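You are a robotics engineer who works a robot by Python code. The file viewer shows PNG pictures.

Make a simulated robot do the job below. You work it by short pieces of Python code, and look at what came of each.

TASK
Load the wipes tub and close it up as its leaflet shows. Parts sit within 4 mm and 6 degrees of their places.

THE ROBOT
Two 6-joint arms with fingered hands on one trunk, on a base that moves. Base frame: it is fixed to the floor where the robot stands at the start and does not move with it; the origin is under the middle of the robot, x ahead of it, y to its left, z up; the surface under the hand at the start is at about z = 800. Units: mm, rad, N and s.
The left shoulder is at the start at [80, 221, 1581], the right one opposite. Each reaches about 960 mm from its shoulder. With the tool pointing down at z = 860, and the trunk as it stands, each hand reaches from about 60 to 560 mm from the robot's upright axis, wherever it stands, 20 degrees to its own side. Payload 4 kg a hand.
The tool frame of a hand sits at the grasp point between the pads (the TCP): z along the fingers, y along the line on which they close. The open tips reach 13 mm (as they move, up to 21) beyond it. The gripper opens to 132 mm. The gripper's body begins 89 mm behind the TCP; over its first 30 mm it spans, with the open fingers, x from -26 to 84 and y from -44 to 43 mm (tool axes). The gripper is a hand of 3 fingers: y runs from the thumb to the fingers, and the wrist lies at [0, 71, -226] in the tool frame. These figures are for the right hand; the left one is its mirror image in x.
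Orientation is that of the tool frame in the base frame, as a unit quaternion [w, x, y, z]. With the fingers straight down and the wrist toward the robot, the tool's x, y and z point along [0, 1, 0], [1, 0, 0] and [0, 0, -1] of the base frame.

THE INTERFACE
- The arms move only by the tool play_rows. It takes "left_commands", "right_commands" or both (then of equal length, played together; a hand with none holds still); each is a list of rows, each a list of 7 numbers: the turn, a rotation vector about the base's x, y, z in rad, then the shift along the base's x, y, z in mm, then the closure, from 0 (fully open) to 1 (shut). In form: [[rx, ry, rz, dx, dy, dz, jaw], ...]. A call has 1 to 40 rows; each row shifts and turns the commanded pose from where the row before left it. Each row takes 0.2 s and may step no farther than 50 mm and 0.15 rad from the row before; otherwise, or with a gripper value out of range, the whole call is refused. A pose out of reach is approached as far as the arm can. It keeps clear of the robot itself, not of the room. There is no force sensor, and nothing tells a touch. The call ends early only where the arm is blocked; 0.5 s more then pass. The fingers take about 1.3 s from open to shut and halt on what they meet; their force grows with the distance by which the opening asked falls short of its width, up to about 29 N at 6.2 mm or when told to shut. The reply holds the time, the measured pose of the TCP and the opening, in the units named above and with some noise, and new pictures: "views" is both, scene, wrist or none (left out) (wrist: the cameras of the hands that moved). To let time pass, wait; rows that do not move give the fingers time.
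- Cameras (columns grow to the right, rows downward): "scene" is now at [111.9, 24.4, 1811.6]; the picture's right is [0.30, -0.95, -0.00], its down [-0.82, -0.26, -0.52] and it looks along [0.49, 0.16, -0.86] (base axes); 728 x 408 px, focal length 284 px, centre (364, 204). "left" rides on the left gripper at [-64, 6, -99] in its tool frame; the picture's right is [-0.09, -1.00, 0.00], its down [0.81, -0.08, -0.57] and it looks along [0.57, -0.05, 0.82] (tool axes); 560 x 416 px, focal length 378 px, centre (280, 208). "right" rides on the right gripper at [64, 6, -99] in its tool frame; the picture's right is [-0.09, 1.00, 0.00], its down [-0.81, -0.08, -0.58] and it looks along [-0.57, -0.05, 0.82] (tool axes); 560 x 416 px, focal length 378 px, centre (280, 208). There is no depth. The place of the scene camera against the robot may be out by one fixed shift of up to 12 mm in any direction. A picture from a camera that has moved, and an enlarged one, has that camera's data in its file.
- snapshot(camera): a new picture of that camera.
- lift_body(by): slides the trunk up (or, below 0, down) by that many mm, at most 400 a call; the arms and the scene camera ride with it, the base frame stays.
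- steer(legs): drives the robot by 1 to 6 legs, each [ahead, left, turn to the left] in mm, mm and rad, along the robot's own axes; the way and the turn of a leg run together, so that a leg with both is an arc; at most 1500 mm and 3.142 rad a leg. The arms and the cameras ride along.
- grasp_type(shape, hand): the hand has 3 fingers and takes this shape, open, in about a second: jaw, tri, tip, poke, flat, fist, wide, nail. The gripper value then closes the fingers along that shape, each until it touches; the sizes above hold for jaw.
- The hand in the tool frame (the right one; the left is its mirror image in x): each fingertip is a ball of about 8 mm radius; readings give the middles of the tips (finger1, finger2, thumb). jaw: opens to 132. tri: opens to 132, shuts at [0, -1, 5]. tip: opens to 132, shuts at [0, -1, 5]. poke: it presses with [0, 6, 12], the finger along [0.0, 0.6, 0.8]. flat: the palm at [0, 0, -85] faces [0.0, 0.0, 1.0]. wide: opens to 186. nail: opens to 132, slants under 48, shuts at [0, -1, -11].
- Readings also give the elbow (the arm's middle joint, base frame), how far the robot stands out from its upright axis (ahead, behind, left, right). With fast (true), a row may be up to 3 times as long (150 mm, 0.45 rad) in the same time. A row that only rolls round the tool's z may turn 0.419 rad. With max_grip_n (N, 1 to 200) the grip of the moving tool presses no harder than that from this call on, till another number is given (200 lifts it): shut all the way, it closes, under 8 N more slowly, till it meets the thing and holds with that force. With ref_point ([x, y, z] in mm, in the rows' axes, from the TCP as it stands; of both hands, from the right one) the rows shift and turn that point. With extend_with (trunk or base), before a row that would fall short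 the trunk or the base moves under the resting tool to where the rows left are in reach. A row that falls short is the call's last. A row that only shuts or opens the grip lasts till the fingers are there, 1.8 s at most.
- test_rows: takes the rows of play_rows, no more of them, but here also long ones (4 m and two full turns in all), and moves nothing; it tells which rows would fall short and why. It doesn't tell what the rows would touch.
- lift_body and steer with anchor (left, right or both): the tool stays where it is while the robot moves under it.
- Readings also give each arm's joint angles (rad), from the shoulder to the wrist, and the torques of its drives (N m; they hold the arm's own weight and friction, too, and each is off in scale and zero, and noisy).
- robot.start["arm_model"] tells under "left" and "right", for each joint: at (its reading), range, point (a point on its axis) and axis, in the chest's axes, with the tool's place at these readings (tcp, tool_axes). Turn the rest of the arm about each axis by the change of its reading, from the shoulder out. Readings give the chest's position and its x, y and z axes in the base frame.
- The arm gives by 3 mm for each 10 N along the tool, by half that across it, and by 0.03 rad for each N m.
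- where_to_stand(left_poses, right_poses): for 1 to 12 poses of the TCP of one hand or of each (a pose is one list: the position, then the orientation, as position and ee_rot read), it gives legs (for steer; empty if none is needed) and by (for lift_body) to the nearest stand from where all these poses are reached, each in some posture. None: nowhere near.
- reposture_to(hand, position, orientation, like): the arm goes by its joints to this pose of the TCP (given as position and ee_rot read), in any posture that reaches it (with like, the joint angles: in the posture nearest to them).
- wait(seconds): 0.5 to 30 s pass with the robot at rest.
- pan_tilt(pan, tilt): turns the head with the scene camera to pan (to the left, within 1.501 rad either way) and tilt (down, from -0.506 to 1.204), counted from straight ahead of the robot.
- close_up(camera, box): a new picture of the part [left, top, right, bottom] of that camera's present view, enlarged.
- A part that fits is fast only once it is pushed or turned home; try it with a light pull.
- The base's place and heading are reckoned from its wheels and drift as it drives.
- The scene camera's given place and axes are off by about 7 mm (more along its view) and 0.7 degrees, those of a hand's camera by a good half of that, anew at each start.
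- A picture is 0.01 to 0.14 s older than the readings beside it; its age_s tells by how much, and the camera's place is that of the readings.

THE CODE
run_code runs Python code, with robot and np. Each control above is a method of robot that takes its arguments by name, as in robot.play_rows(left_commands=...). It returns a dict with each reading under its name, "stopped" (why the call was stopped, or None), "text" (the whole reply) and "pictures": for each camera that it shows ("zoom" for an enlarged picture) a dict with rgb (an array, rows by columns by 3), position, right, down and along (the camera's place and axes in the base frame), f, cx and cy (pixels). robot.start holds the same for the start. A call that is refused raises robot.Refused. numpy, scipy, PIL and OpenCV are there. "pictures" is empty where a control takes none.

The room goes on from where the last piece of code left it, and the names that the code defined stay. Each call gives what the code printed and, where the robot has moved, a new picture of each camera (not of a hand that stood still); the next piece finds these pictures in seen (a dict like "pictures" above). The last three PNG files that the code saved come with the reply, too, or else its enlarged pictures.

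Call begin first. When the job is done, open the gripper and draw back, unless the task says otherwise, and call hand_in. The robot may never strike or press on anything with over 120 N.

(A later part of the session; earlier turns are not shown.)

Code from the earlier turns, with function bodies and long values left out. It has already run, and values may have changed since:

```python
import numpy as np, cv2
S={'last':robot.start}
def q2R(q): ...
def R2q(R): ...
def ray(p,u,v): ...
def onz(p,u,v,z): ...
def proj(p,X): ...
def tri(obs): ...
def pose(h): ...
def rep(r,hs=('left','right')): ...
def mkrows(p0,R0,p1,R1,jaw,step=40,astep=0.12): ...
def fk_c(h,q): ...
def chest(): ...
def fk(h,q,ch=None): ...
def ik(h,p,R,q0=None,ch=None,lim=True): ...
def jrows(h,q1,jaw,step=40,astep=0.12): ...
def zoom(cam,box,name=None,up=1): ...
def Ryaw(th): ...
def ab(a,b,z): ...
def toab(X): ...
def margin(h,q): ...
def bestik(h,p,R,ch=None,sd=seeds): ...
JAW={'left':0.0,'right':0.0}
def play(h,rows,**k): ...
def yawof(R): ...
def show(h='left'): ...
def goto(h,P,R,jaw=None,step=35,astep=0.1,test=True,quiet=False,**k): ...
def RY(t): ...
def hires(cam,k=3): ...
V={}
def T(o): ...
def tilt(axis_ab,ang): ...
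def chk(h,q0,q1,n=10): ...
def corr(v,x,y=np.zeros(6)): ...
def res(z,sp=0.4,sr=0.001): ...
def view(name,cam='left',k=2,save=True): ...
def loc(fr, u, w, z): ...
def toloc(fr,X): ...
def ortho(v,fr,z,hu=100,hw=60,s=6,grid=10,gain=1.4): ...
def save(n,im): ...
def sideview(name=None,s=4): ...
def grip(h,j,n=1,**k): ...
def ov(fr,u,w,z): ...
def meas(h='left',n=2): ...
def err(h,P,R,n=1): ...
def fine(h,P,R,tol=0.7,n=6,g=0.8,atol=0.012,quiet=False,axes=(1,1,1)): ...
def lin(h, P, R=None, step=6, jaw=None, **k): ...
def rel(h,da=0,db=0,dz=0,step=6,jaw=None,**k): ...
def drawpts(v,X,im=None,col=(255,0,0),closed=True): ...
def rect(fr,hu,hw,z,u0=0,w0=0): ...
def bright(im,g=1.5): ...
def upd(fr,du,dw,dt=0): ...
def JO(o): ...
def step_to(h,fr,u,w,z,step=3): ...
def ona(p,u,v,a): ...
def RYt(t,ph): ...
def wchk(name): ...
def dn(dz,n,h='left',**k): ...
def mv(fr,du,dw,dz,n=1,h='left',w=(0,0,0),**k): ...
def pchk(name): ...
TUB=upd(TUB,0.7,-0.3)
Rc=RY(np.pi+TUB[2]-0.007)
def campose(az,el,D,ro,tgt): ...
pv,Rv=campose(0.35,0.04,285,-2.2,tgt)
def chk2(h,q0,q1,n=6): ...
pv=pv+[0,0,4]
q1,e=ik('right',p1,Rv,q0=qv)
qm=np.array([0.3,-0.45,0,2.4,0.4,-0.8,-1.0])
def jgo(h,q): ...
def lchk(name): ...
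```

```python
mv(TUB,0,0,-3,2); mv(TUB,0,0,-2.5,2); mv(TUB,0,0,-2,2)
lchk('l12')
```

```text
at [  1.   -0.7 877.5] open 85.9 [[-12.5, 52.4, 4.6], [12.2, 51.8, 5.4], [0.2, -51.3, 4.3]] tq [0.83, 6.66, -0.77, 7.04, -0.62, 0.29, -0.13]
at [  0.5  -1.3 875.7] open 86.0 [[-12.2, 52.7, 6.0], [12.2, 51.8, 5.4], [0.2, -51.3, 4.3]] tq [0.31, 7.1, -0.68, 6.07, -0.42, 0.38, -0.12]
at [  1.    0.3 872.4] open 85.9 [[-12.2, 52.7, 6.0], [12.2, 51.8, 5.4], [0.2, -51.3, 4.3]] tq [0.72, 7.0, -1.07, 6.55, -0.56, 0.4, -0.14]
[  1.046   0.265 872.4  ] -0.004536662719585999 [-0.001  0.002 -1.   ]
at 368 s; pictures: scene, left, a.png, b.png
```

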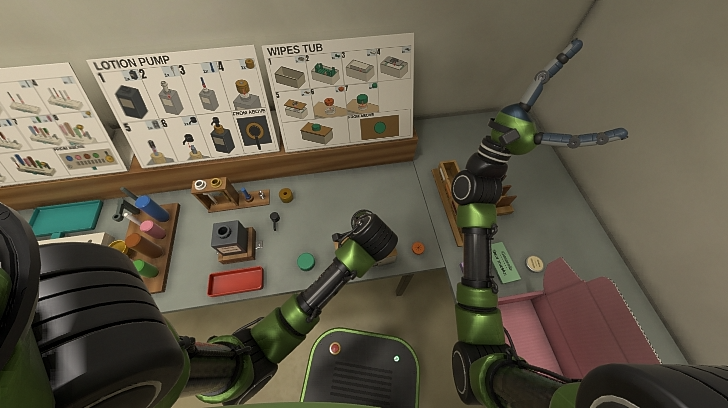

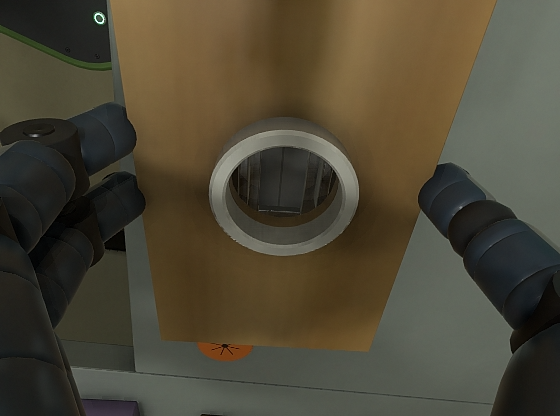

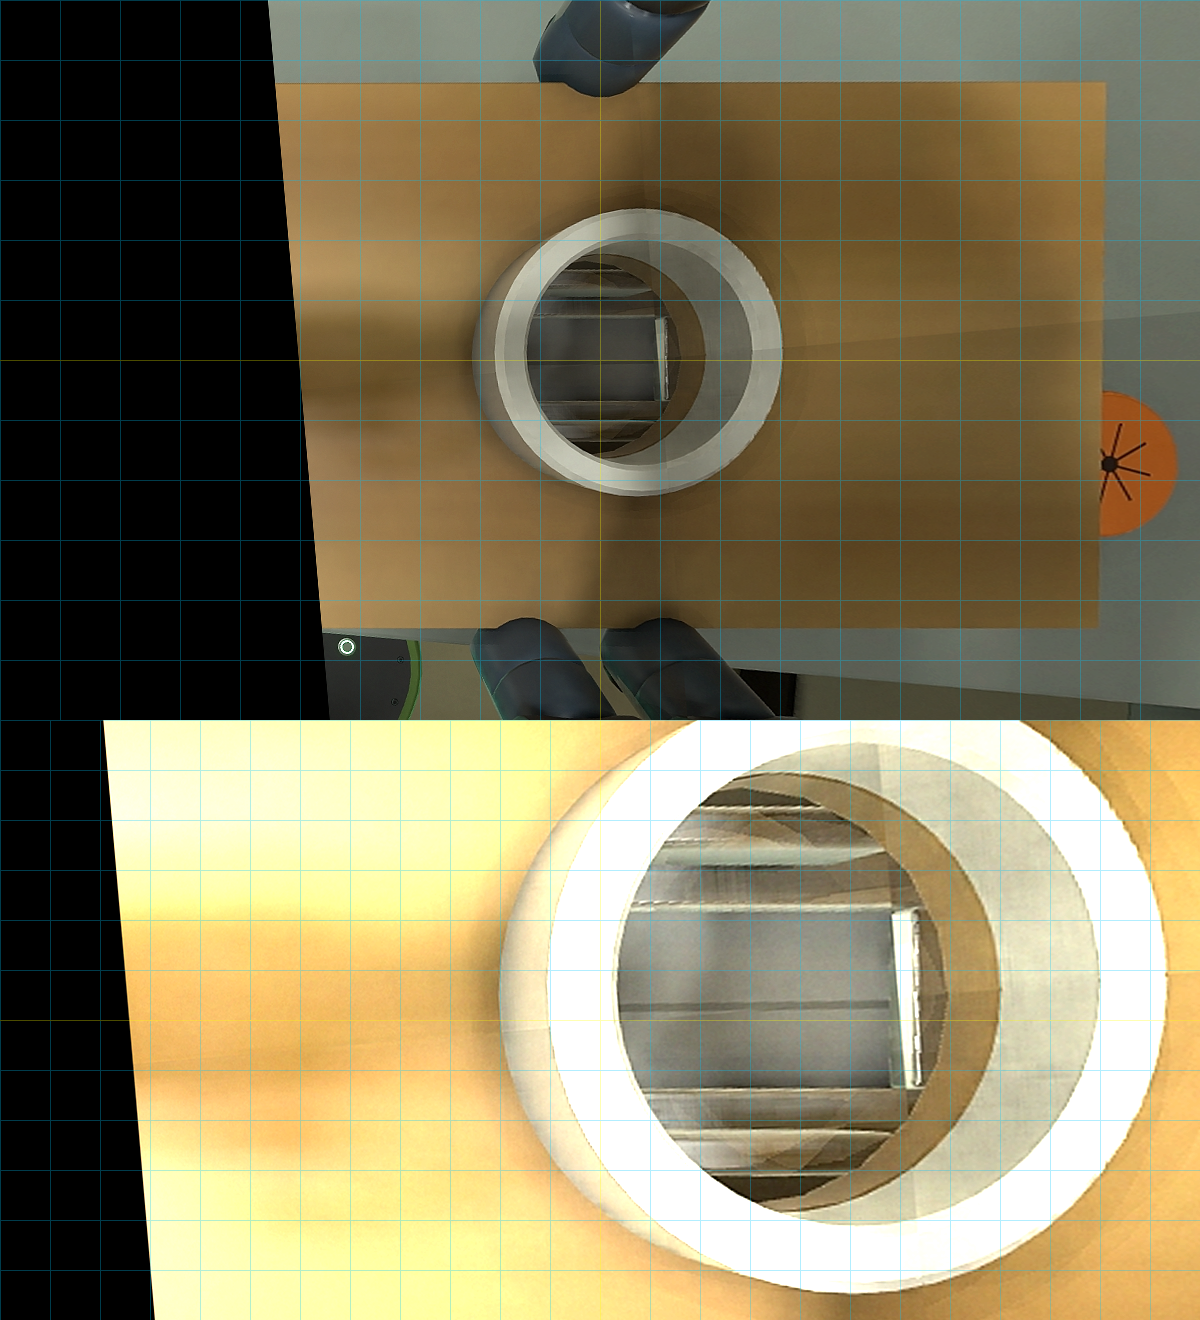

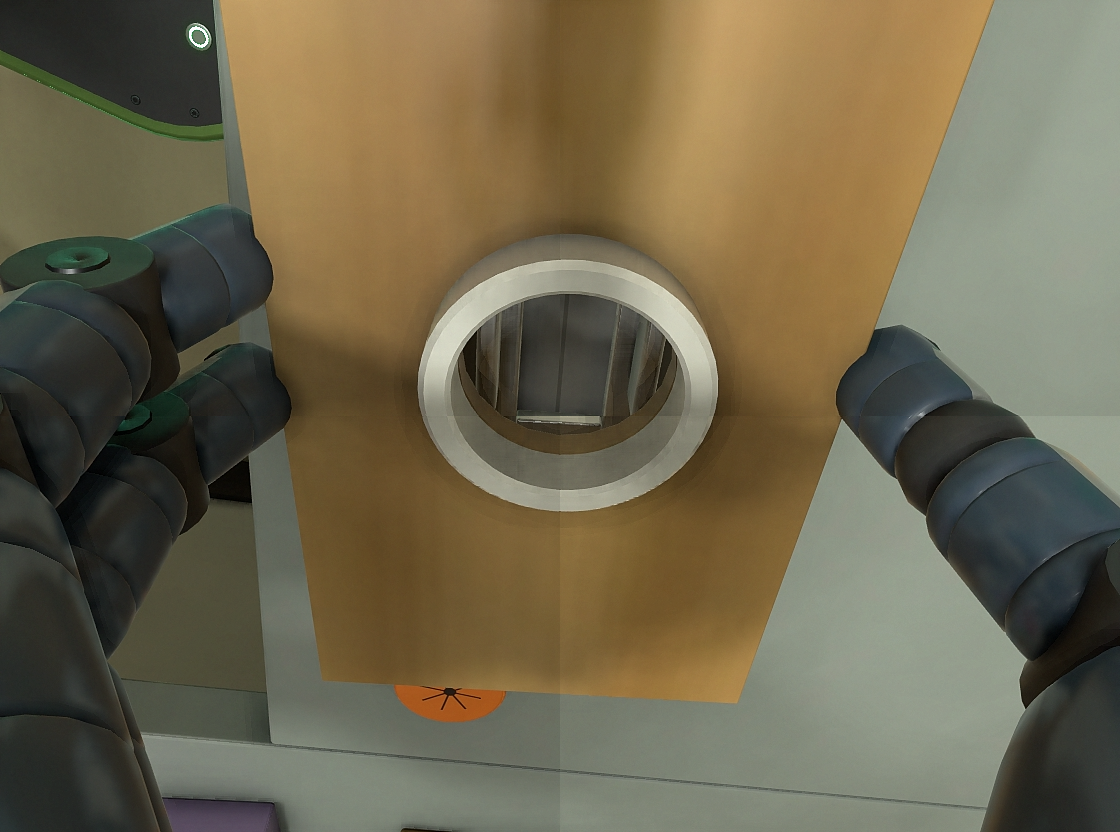

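```python
mv(TUB,0,0,-1.5,1); mv(TUB,0,0,-1.5,1)
v=view('l13',save=False); save('a.png',bright(v['rgb'],1.4))
mv(TUB,0,0,1,1)
grip('left',JO(104),2); rel('left',dz=35,step=7)
goto('left',ov(TUB,130,0,905),tilt((1,0),-0.3)*RY(np.pi+TUB[2]),jaw=0); meas('left',1); v=view('l14',save=False); save('b.png',bright(v['rgb'],1.3))
zoom('scene',[325,215,405,280],'c.png',1.7)
```

```text
at [ -0.2   0.7 871.9] open 85.9 [[-12.2, 52.7, 6.0], [12.2, 51.8, 5.4], [0.2, -51.3, 4.3]] tq [0.26, 6.67, -0.71, 6.48, -0.32, 0.4, -0.07]
at [  0.7   0.2 871.2] open 85.2 [[-12.1, 52.9, 4.9], [12.2, 51.8, 5.4], [0.2, -51.3, 4.3]] tq [0.32, 6.64, -1.02, 5.46, -0.36, 0.75, 0.03]
at [  0.6   0.2 871.2] open 85.2 [[-12.1, 52.9, 4.9], [12.2, 51.8, 5.4], [0.2, -51.3, 4.3]] tq [0.47, 6.98, -0.42, 5.37, -0.43, 0.82, 0.04]
left ab [578.6  57.7 905. ] yaw 3.230 zdir [ 0.    -0.302 -0.953] open 131.5 j [-0.106 -0.527  2.365 -0.106 -1.119 -2.517] chz 1410.8
at 375 s; pictures: scene, left, a.png, b.png, c.png
```

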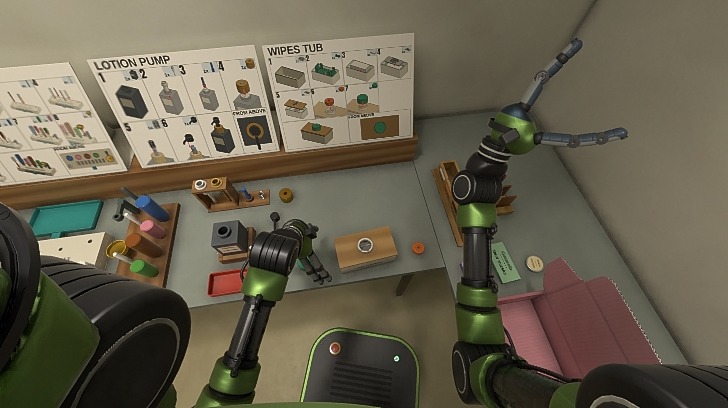

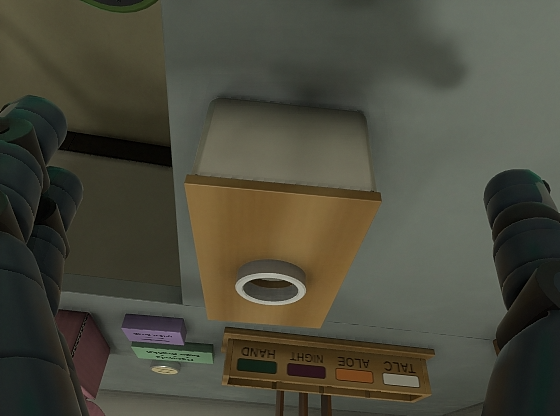

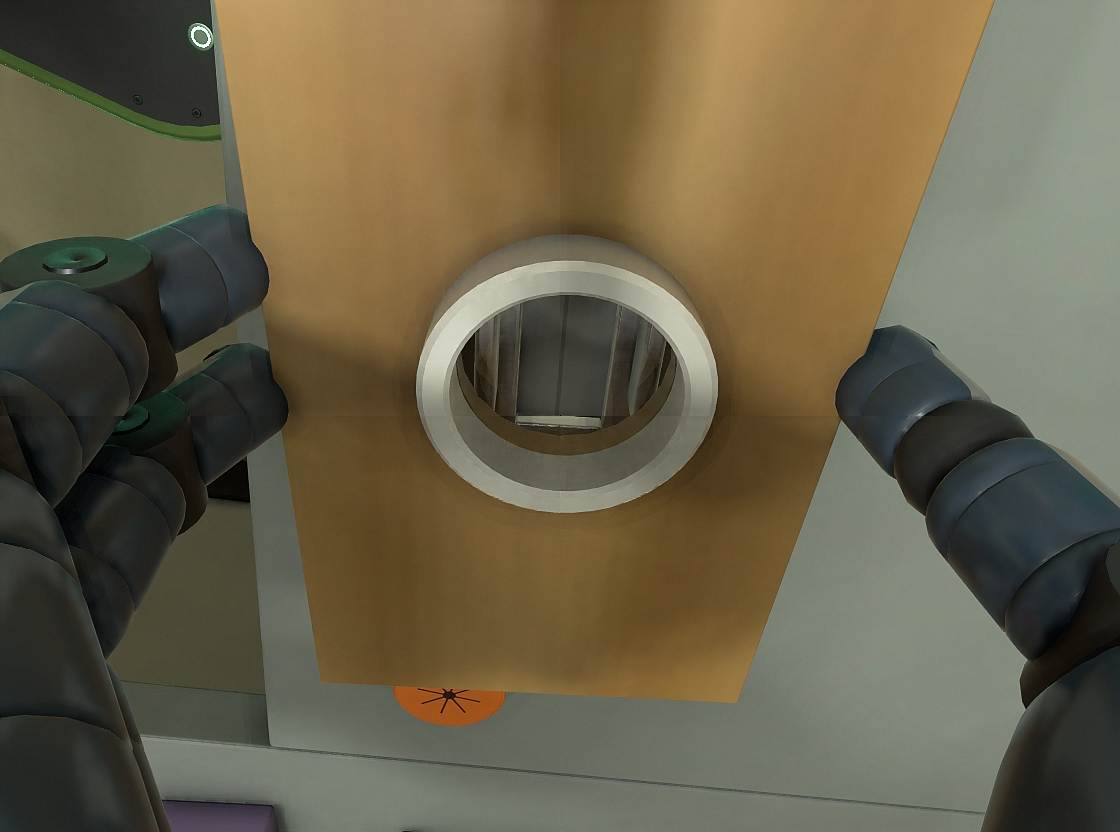

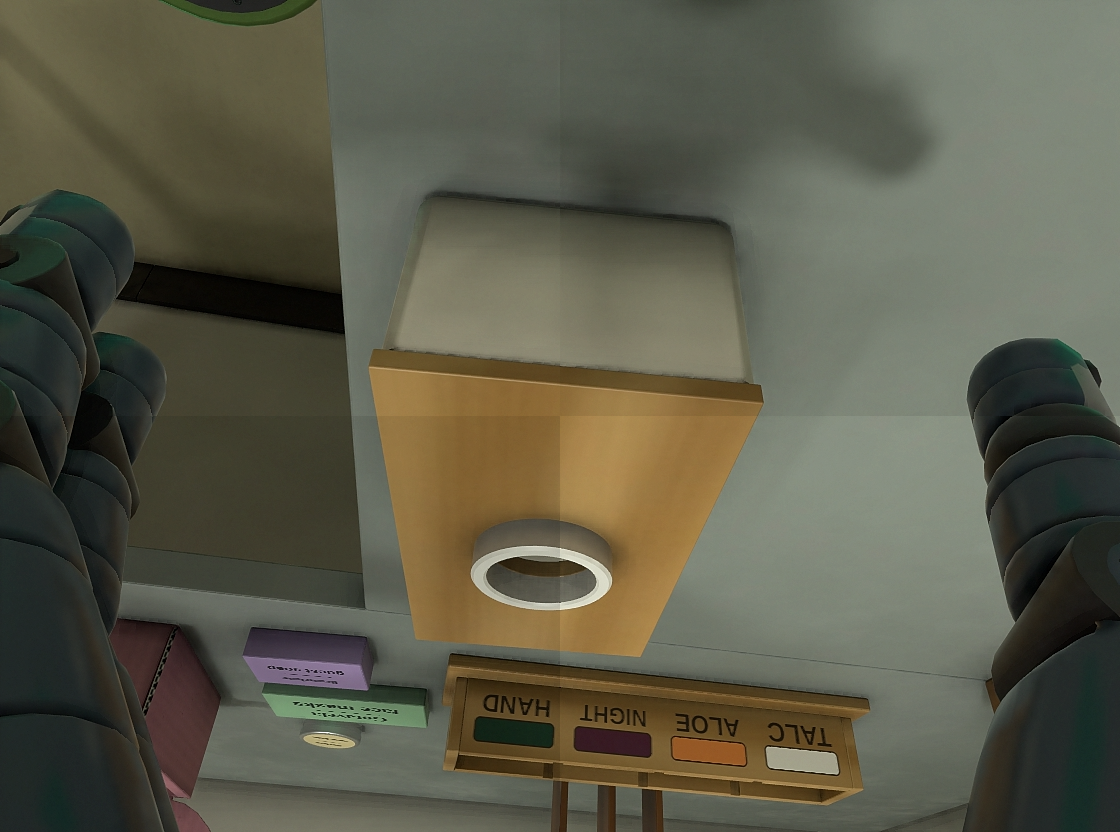

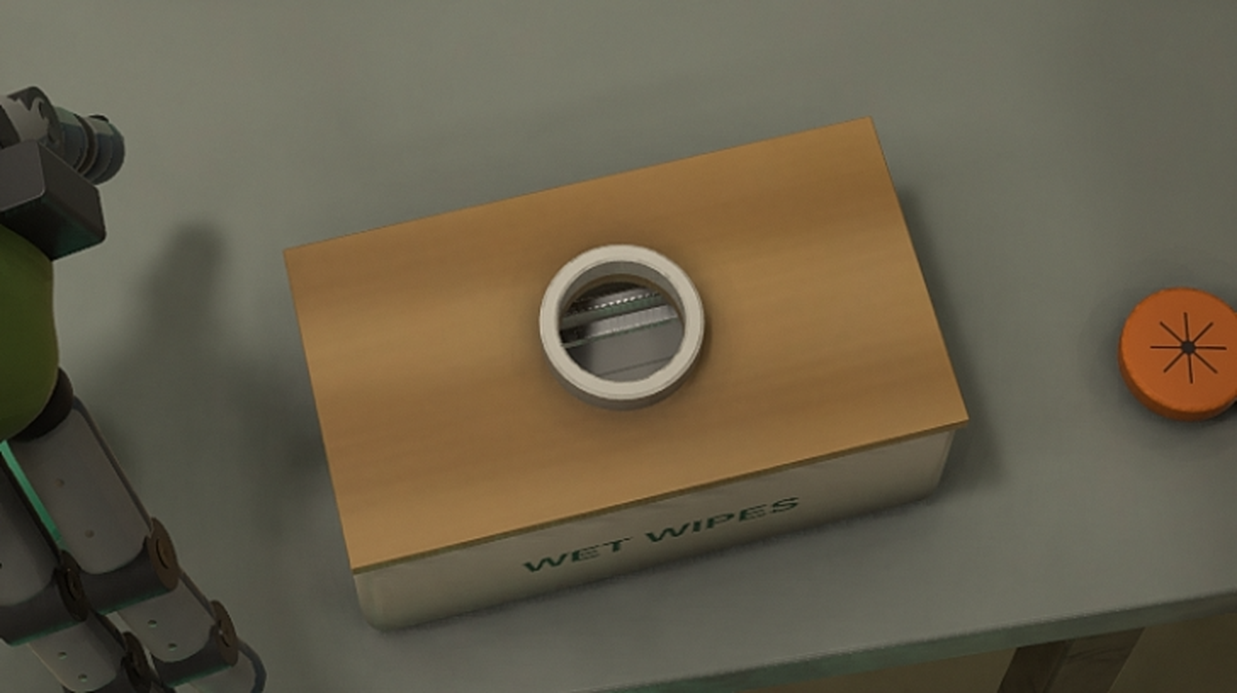

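```python
Rc=RY(np.pi+TUB[2])
goto('left',ov(TUB,60,0,945),tilt((1,0),0.1)*Rc); meas('left',1); view('l15',save=False)
goto('left',ov(TUB,-10,0,950),tilt((1,0),0.4)*Rc); meas('left',1); view('l16',save=False)
save('a.png',np.vstack([ortho(k,TUB,869.5,gain=1.2,hw=55) for k in ('l14','l15','l16')]))
VAL=(584.5,-235,0)
goto('left',(590,-200,915),RY(np.pi)); meas('left',1); v=view('va1',save=False); save('b.png',bright(v['rgb'],1.3))
```

```text
left ab [591.3  -9.6 947.4] yaw 3.235 zdir [-0.003  0.105 -0.994] open 131.5 j [-0.604 -0.161  2.248 -0.635 -1.698 -2.389] chz 1410.6
left ab [592.9 -80.6 948.6] yaw 3.226 zdir [-0.002  0.389 -0.921] open 131.5 j [-0.803  0.124  1.888 -0.876 -1.894 -2.436] chz 1410.6
left ab [ 588.5 -200.8  911.5] yaw 3.143 zdir [ 0.004 -0.005 -1.   ] open 131.5 j [-0.845  0.164  1.784 -0.63  -1.604 -2.124] chz 1411.2
at 381 s; pictures: scene, left, a.png, b.png
```

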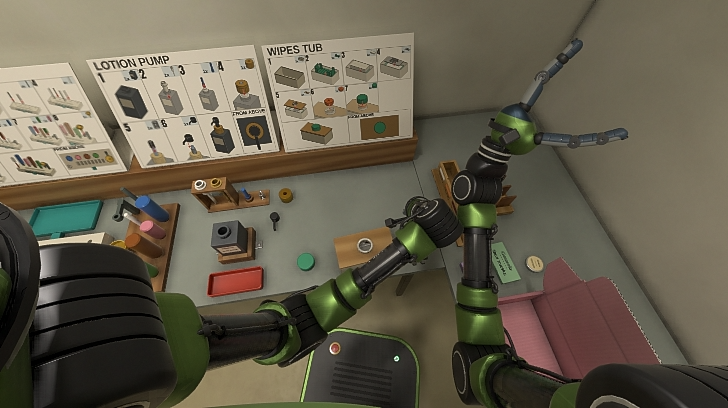

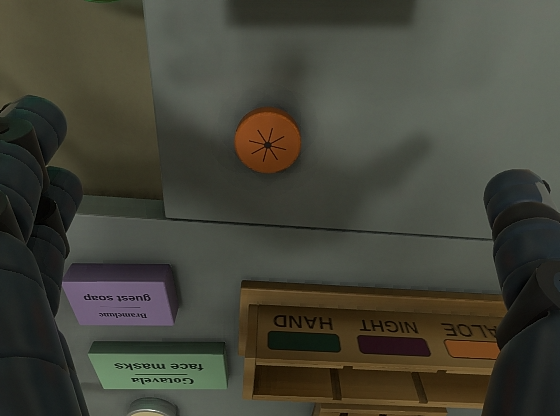

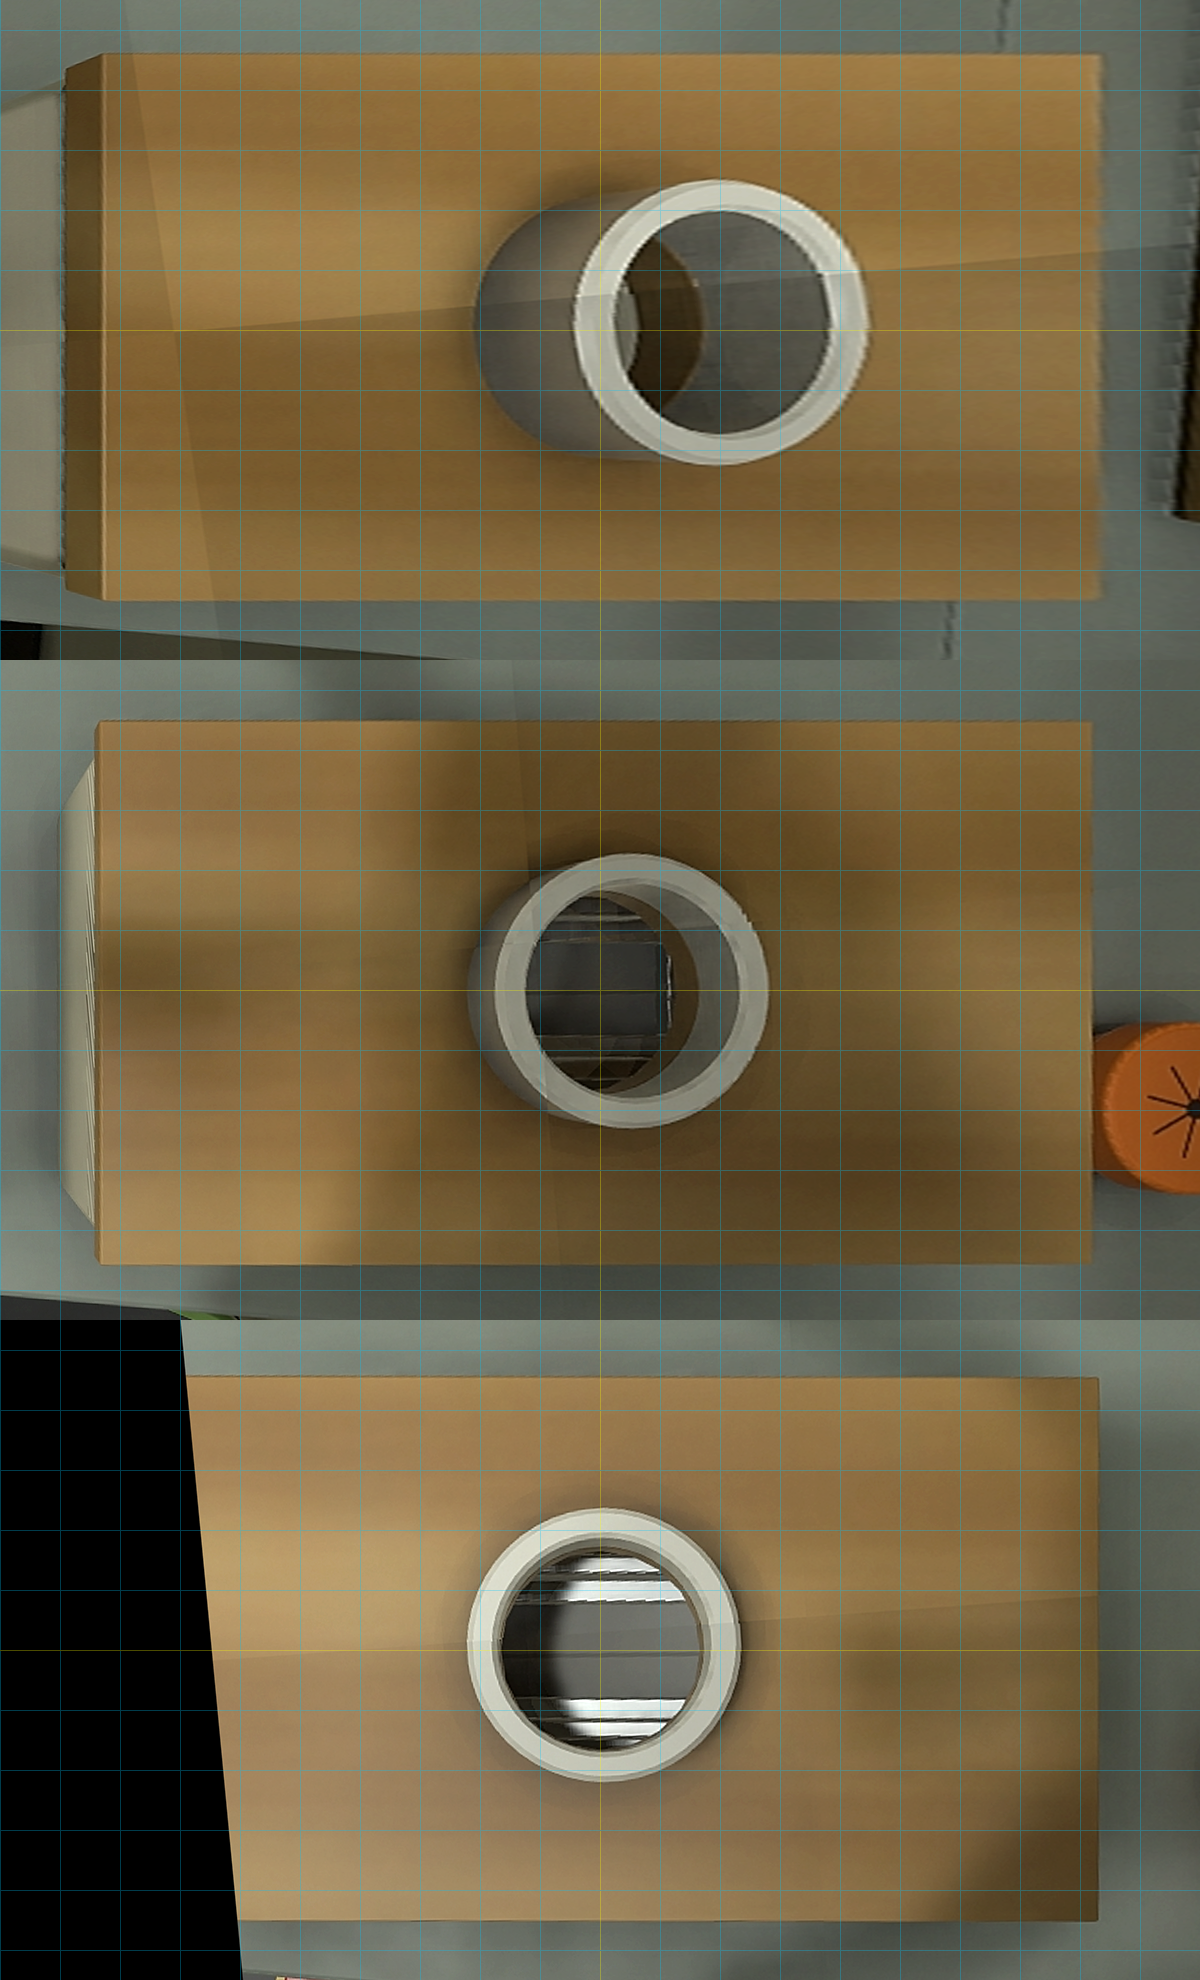

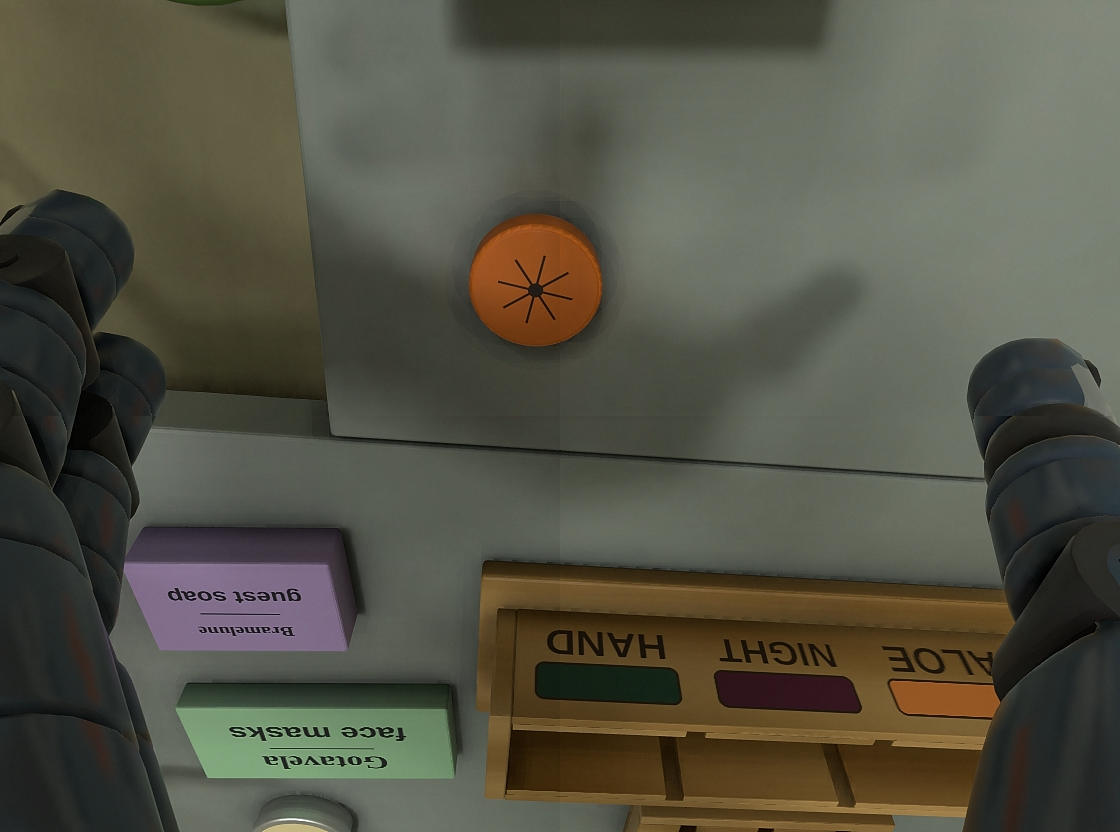

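```python
goto('left',ov(TUB,0,0,925),Rc,jaw=JO(53))
q=np.array(S['last']['right_joint angles']); q[0]+=0.4
rows=jrows('right',q,0); print(robot.test_rows(right_commands=[[float(x) for x in r_] for r_ in rows])['text']); play('right',rows); show('right')
lin('left',ov(TUB,0,0.5,892),step=8); fine('left',ov(TUB,0,0.5,890),Rc,tol=1.5,n=2)
for i in range(6): mv(TUB,0,0,-2.2,1)
v=view('l17',save=False); save('a.png',bright(v['rgb'],1.3))
mv(TUB,0,0,12,4); rel('left',dz=35,step=10)
```

```text
left ab [596.3 -70.9 926.4] yaw 3.226 zdir [ 0.002  0.004 -1.   ] open 63.6 j [-0.663 -0.089  2.119 -0.597 -1.625 -2.25 ] chz 1411.6
every row is in reach
right fingertips at the last pose, as now bent (base frame): [[572.0, -396.0, 1328.0], [583.0, -414.0, 1316.0], [708.0, -370.0, 1384.0]]
right ab [ 498.5 -557.  1347.9] yaw 3.092 zdir [-0.376 -0.549  0.746] open 131.8 j [0.267 0.023 1.995 0.382 0.635 0.6  ] chz 1411.3
fine 1 err ab [ 0.3  0.2 -0.9] rot [-8.  4.  5.] open 53.4
at [ -0.2   0.6 887.5] open 53.4 [[-11.8, 34.2, 4.6], [12.0, 34.2, 5.4], [-0.2, -35.8, 4.3]] tq [0.84, 6.56, -0.99, 5.75, -0.48, 0.35, -0.15]
at [ -0.8   0.  884.7] open 53.4 [[-11.8, 34.2, 4.6], [12.0, 34.2, 5.4], [-0.2, -35.8, 4.3]] tq [0.77, 5.66, -0.97, 6.56, -0.45, 0.33, -0.09]
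at [ -0.9   1.3 883. ] open 54.1 [[-12.2, 35.3, 4.7], [12.6, 35.2, 4.4], [-0.2, -35.8, 4.3]] tq [0.64, 6.81, -1.22, 5.6, -0.31, 0.55, -0.03]
at [ -0.9   1.2 883. ] open 53.3 [[-10.9, 33.6, 5.2], [12.6, 35.2, 4.4], [-0.2, -35.8, 4.3]] tq [0.22, 5.1, -0.63, 3.78, -0.13, 0.33, -0.12]
at [ -1.    1.3 882.8] open 53.5 [[-12.2, 34.4, 5.7], [12.1, 34.3, 5.6], [-0.2, -35.8, 4.3]] tq [0.33, 3.81, -0.09, 3.37, 0.37, 0.73, 0.25]
at [ -1.    1.2 883. ] open 52.7 [[-12.2, 34.4, 5.7], [12.1, 34.3, 5.6], [-0.3, -36.2, 3.1]] tq [0.21, 1.6, -0.82, -0.02, 1.1, -0.04, 0.08]
at [ -0.7  -0.  888.5] open 52.1 [[-12.2, 34.4, 5.1], [12.1, 35.3, 5.8], [-0.3, -36.2, 3.1]] tq [0.23, 6.88, -0.8, 7.2, -0.55, 0.4, -0.16]
at 397 s; pictures: scene, right, left, a.png
```

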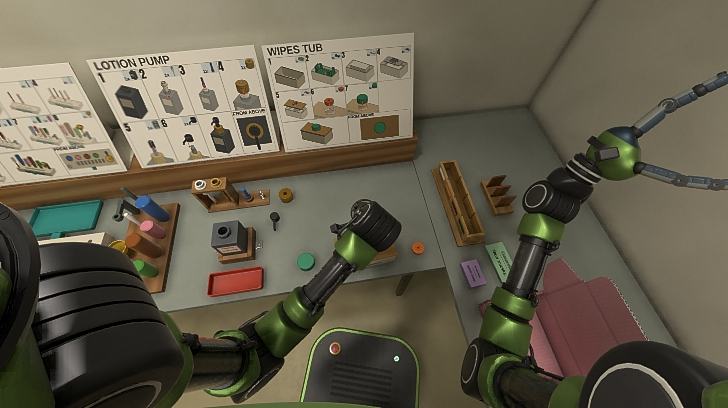

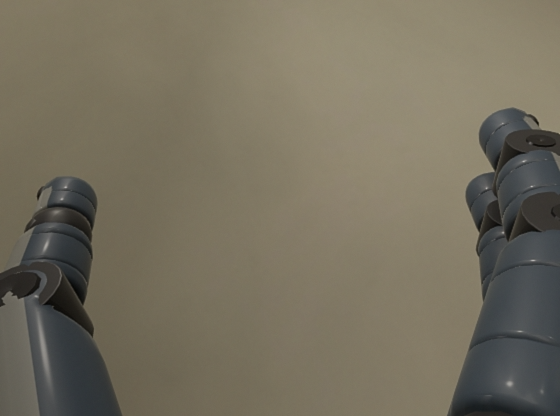

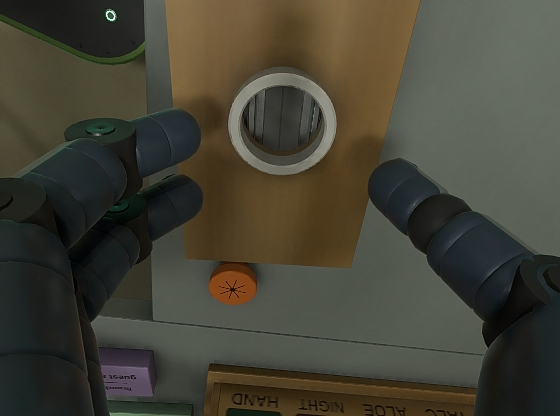

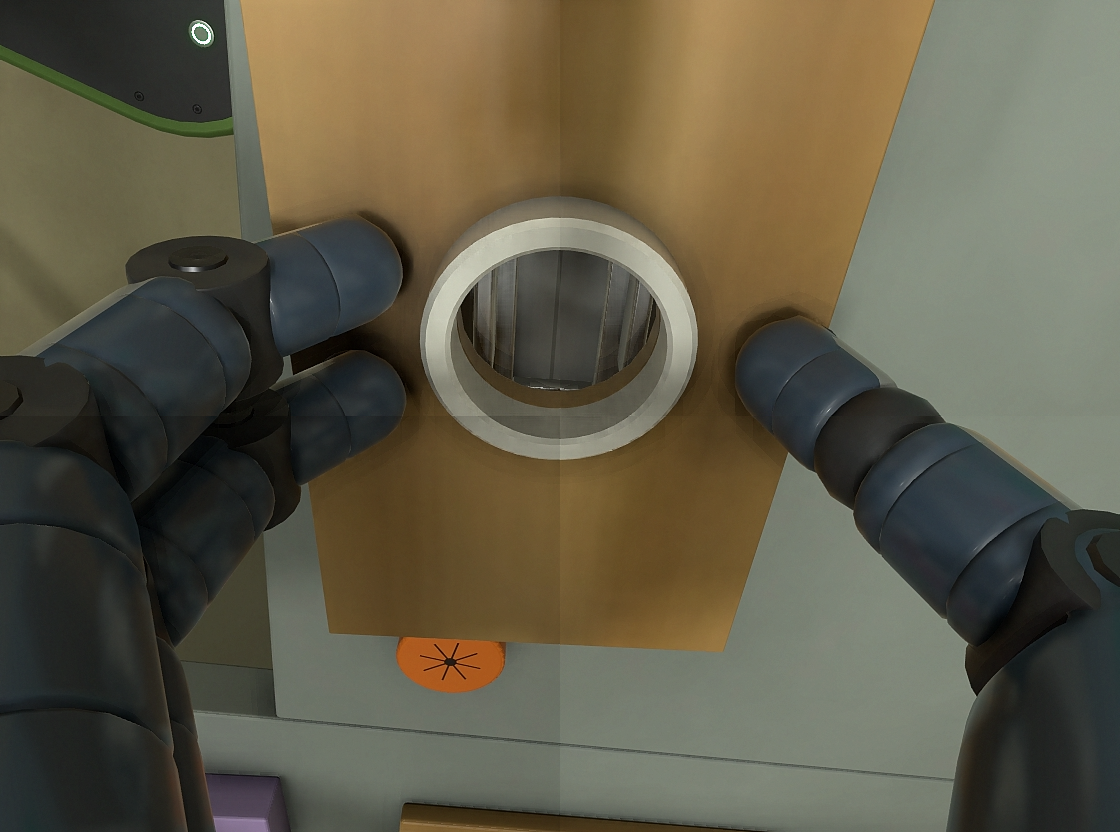

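```python
Rv0=RY(np.pi)
goto('left',(584.5,-225,930),Rv0,jaw=JO(52)); lin('left',(584.5,-232,875),step=10); meas('left',1)
view('va2',save=False)
save('a.png',np.hstack([ortho(k,VAL,815.5,35,35,7,5,gain=1.3) for k in ('va1','va2','v9')]))
goto('left',(584.5,-235,845),Rv0,step=8); meas('left',1); v=view('va3',save=False); save('b.png',bright(v['rgb'],1.3))
save('c.png',np.hstack([ortho(k,VAL,815.5,35,35,7,5,gain=1.3) for k in ('va3','v8','t7')]))
```

```text
left ab [ 584.9 -225.1  929.8] yaw 3.150 zdir [-0.006  0.001 -1.   ] open 52.8 j [-0.869  0.234  1.744 -0.635 -1.649 -2.122] chz 1412.0
left ab [ 585.3 -237.1  846.1] yaw 3.143 zdir [ 0.003  0.002 -1.   ] open 52.8 j [-0.881  0.22   1.515 -0.646 -1.456 -1.974] chz 1412.0
at 403 s; pictures: scene, left, a.png, b.png, c.png
```

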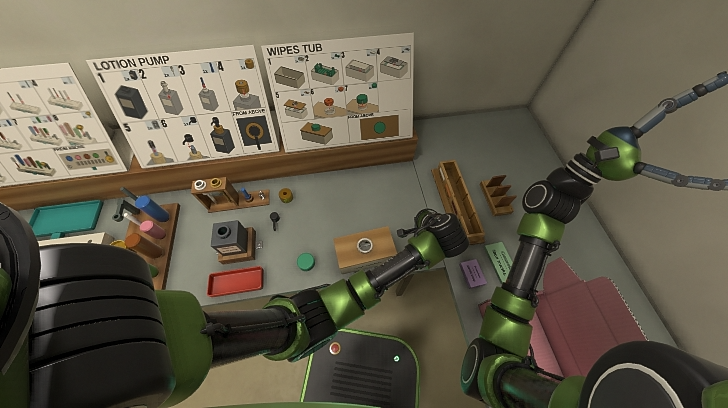

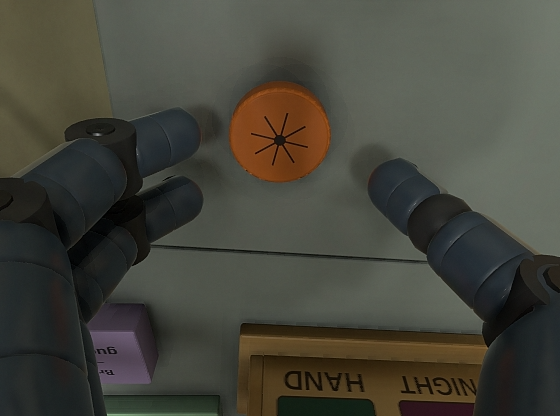

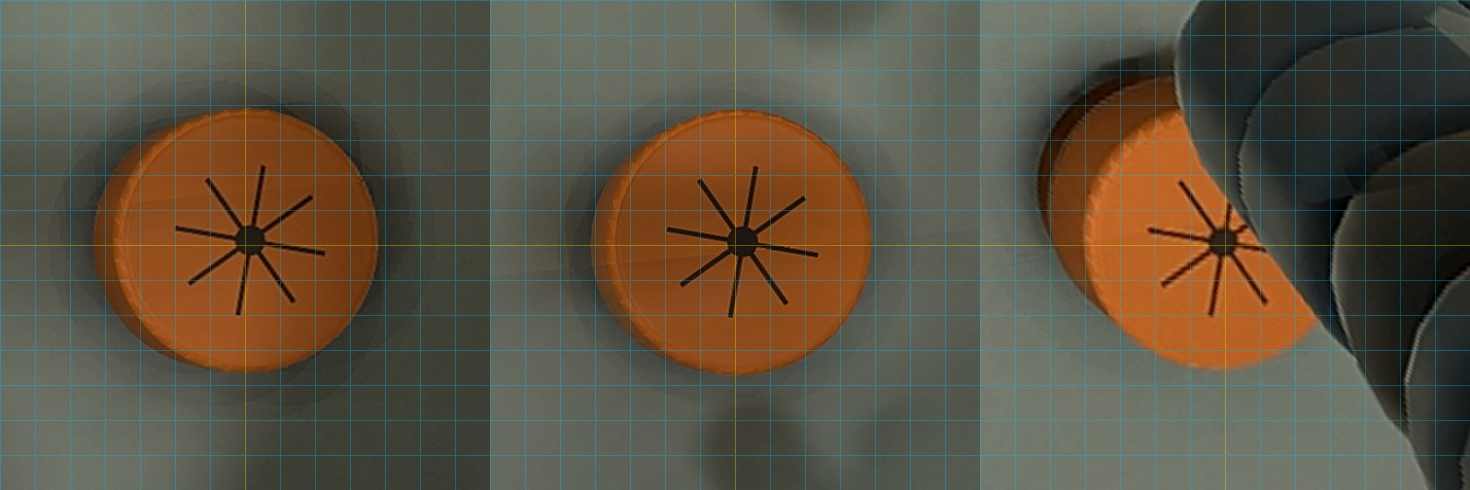

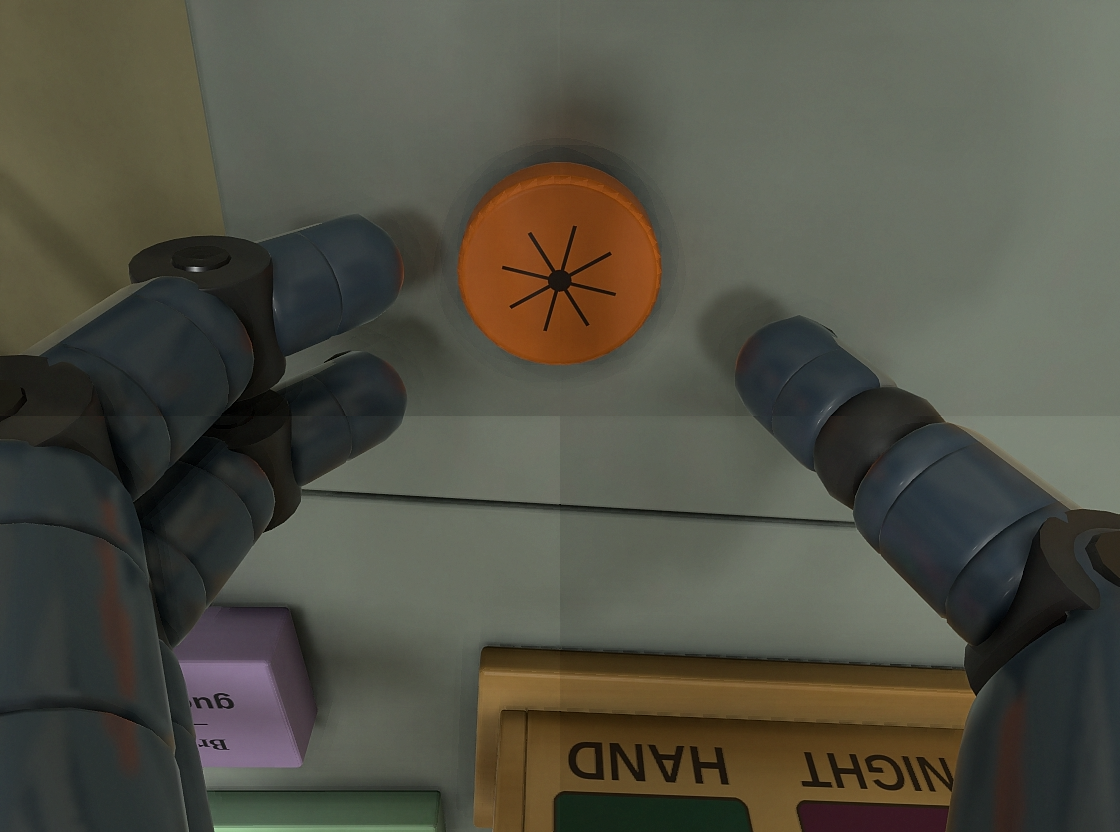

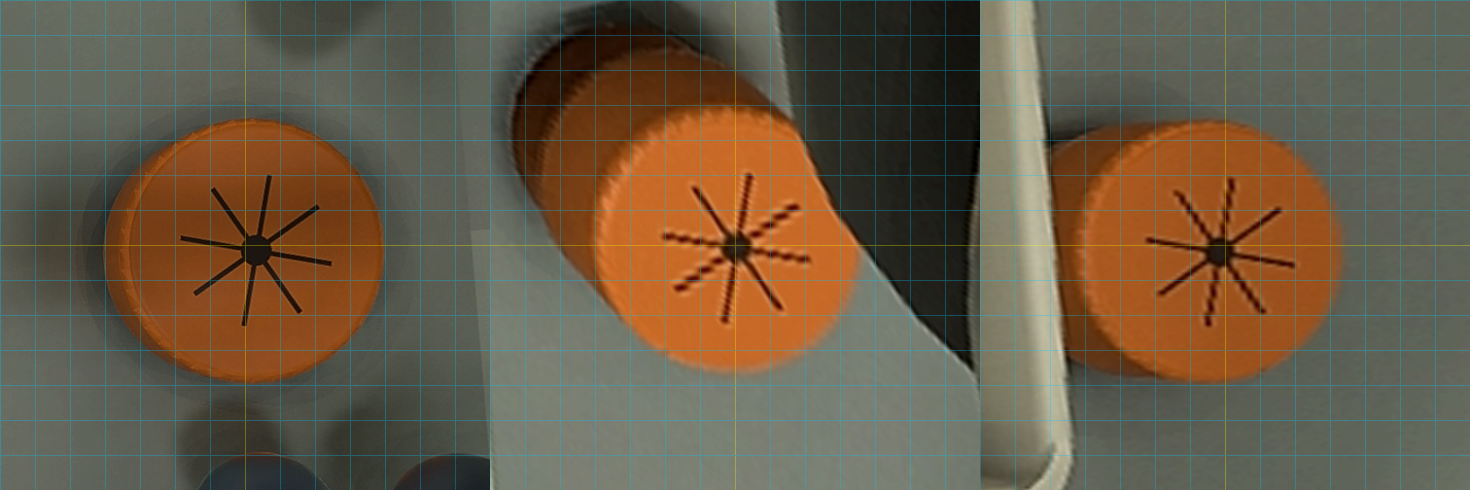

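```python
VAL=(583.9,-236.2,0)
grip('left',JO(46),1)
mv(VAL,0.5,0,-20,4)
p=toloc(VAL,pose('left')[0]); mv(VAL,-p[0]*.7,(1.2-p[1])*.7,818-p[2],3)
p=toloc(VAL,pose('left')[0]); mv(VAL,0,0,816-p[2],1)
v=view('va4',save=False); save('a.png',bright(v['rgb'],1.3))
```

```text
at [ -0.4   1.7 826.6] open 45.8 [[-12.2, 30.6, 5.1], [12.1, 31.7, 4.1], [1.2, -31.5, 3.8]] tq [0.96, 12.4, -0.55, 6.86, -0.62, 0.19, -0.15]
at [  0.9   0.8 817. ] open 45.8 [[-12.2, 30.6, 5.1], [12.1, 31.7, 4.1], [1.2, -31.5, 3.8]] tq [0.4, 12.53, -1.09, 6.21, -0.5, 0.26, -0.18]
at [  0.9   0.8 816.4] open 45.8 [[-12.2, 30.6, 5.1], [12.1, 31.7, 4.1], [1.2, -31.5, 3.8]] tq [0.77, 12.69, -0.86, 6.63, -0.62, 0.23, -0.1]
at 408 s; pictures: scene, left, a.png
```

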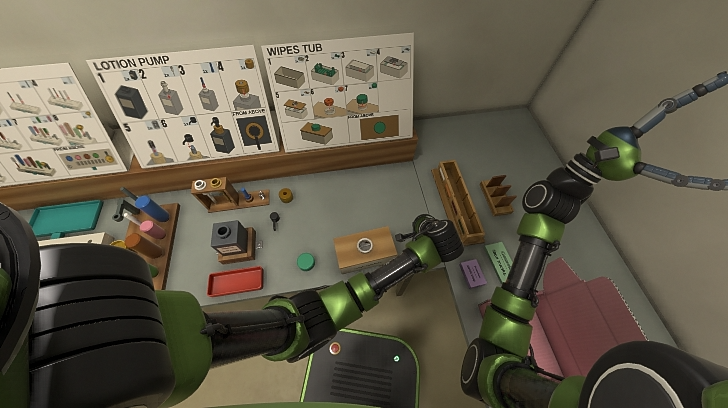

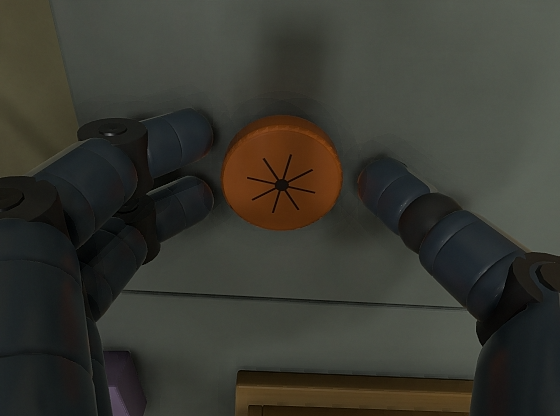

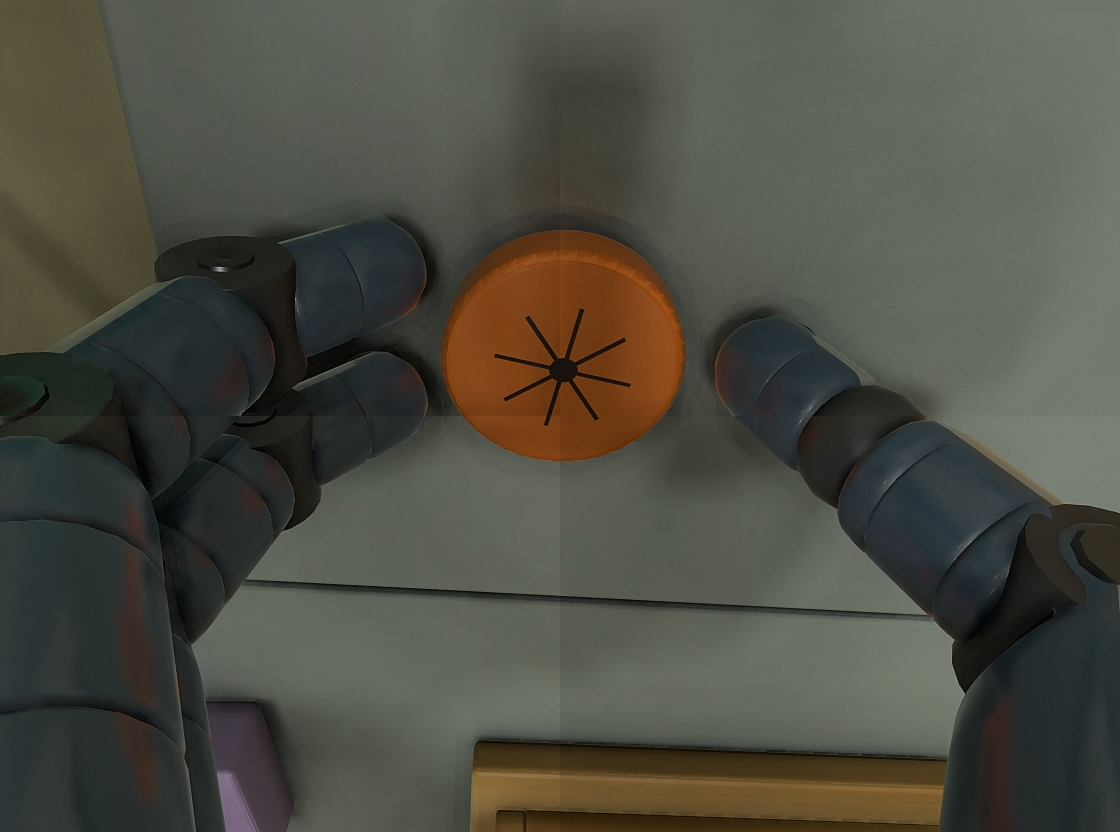

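```python
grip('left',1.0,1,max_grip_n=10); meas('left',1); show(); print(S['last']['left_fingertips'])
v=view('va5',save=False); save('a.png',bright(v['rgb'],1.3)); print(toloc(VAL,pose('left')[0]))
mv(VAL,0,0,12,4); S['last']=robot.wait(seconds=2); print(S['last']['left_fingertips'],S['last']['left_opening'])
v=view('va6',save=False); save('b.png',bright(v['rgb'],1.3))
```

```text
left ab [ 584.8 -235.4  816.4] yaw 3.143 zdir [ 0.003  0.002 -1.   ] open 31.0 j [-0.88   0.215  1.436 -0.653 -1.388 -1.923] chz 1412.0
[[-12.0, 23.3, 5.5], [12.8, 22.8, 4.7], [0.2, -22.5, 4.7]]
[  0.823   0.908 816.4  ]
at [  1.2   1.  829.9] open 31.0 [[-12.0, 23.3, 5.5], [12.8, 22.8, 4.7], [0.2, -22.5, 4.7]] tq [0.11, 12.75, -0.62, 5.92, -0.62, 0.21, -0.11]
[[-12.0, 23.3, 5.5], [12.8, 22.8, 4.7], [0.2, -22.5, 4.7]] 31.0
at 414 s; pictures: scene, left, a.png, b.png
```

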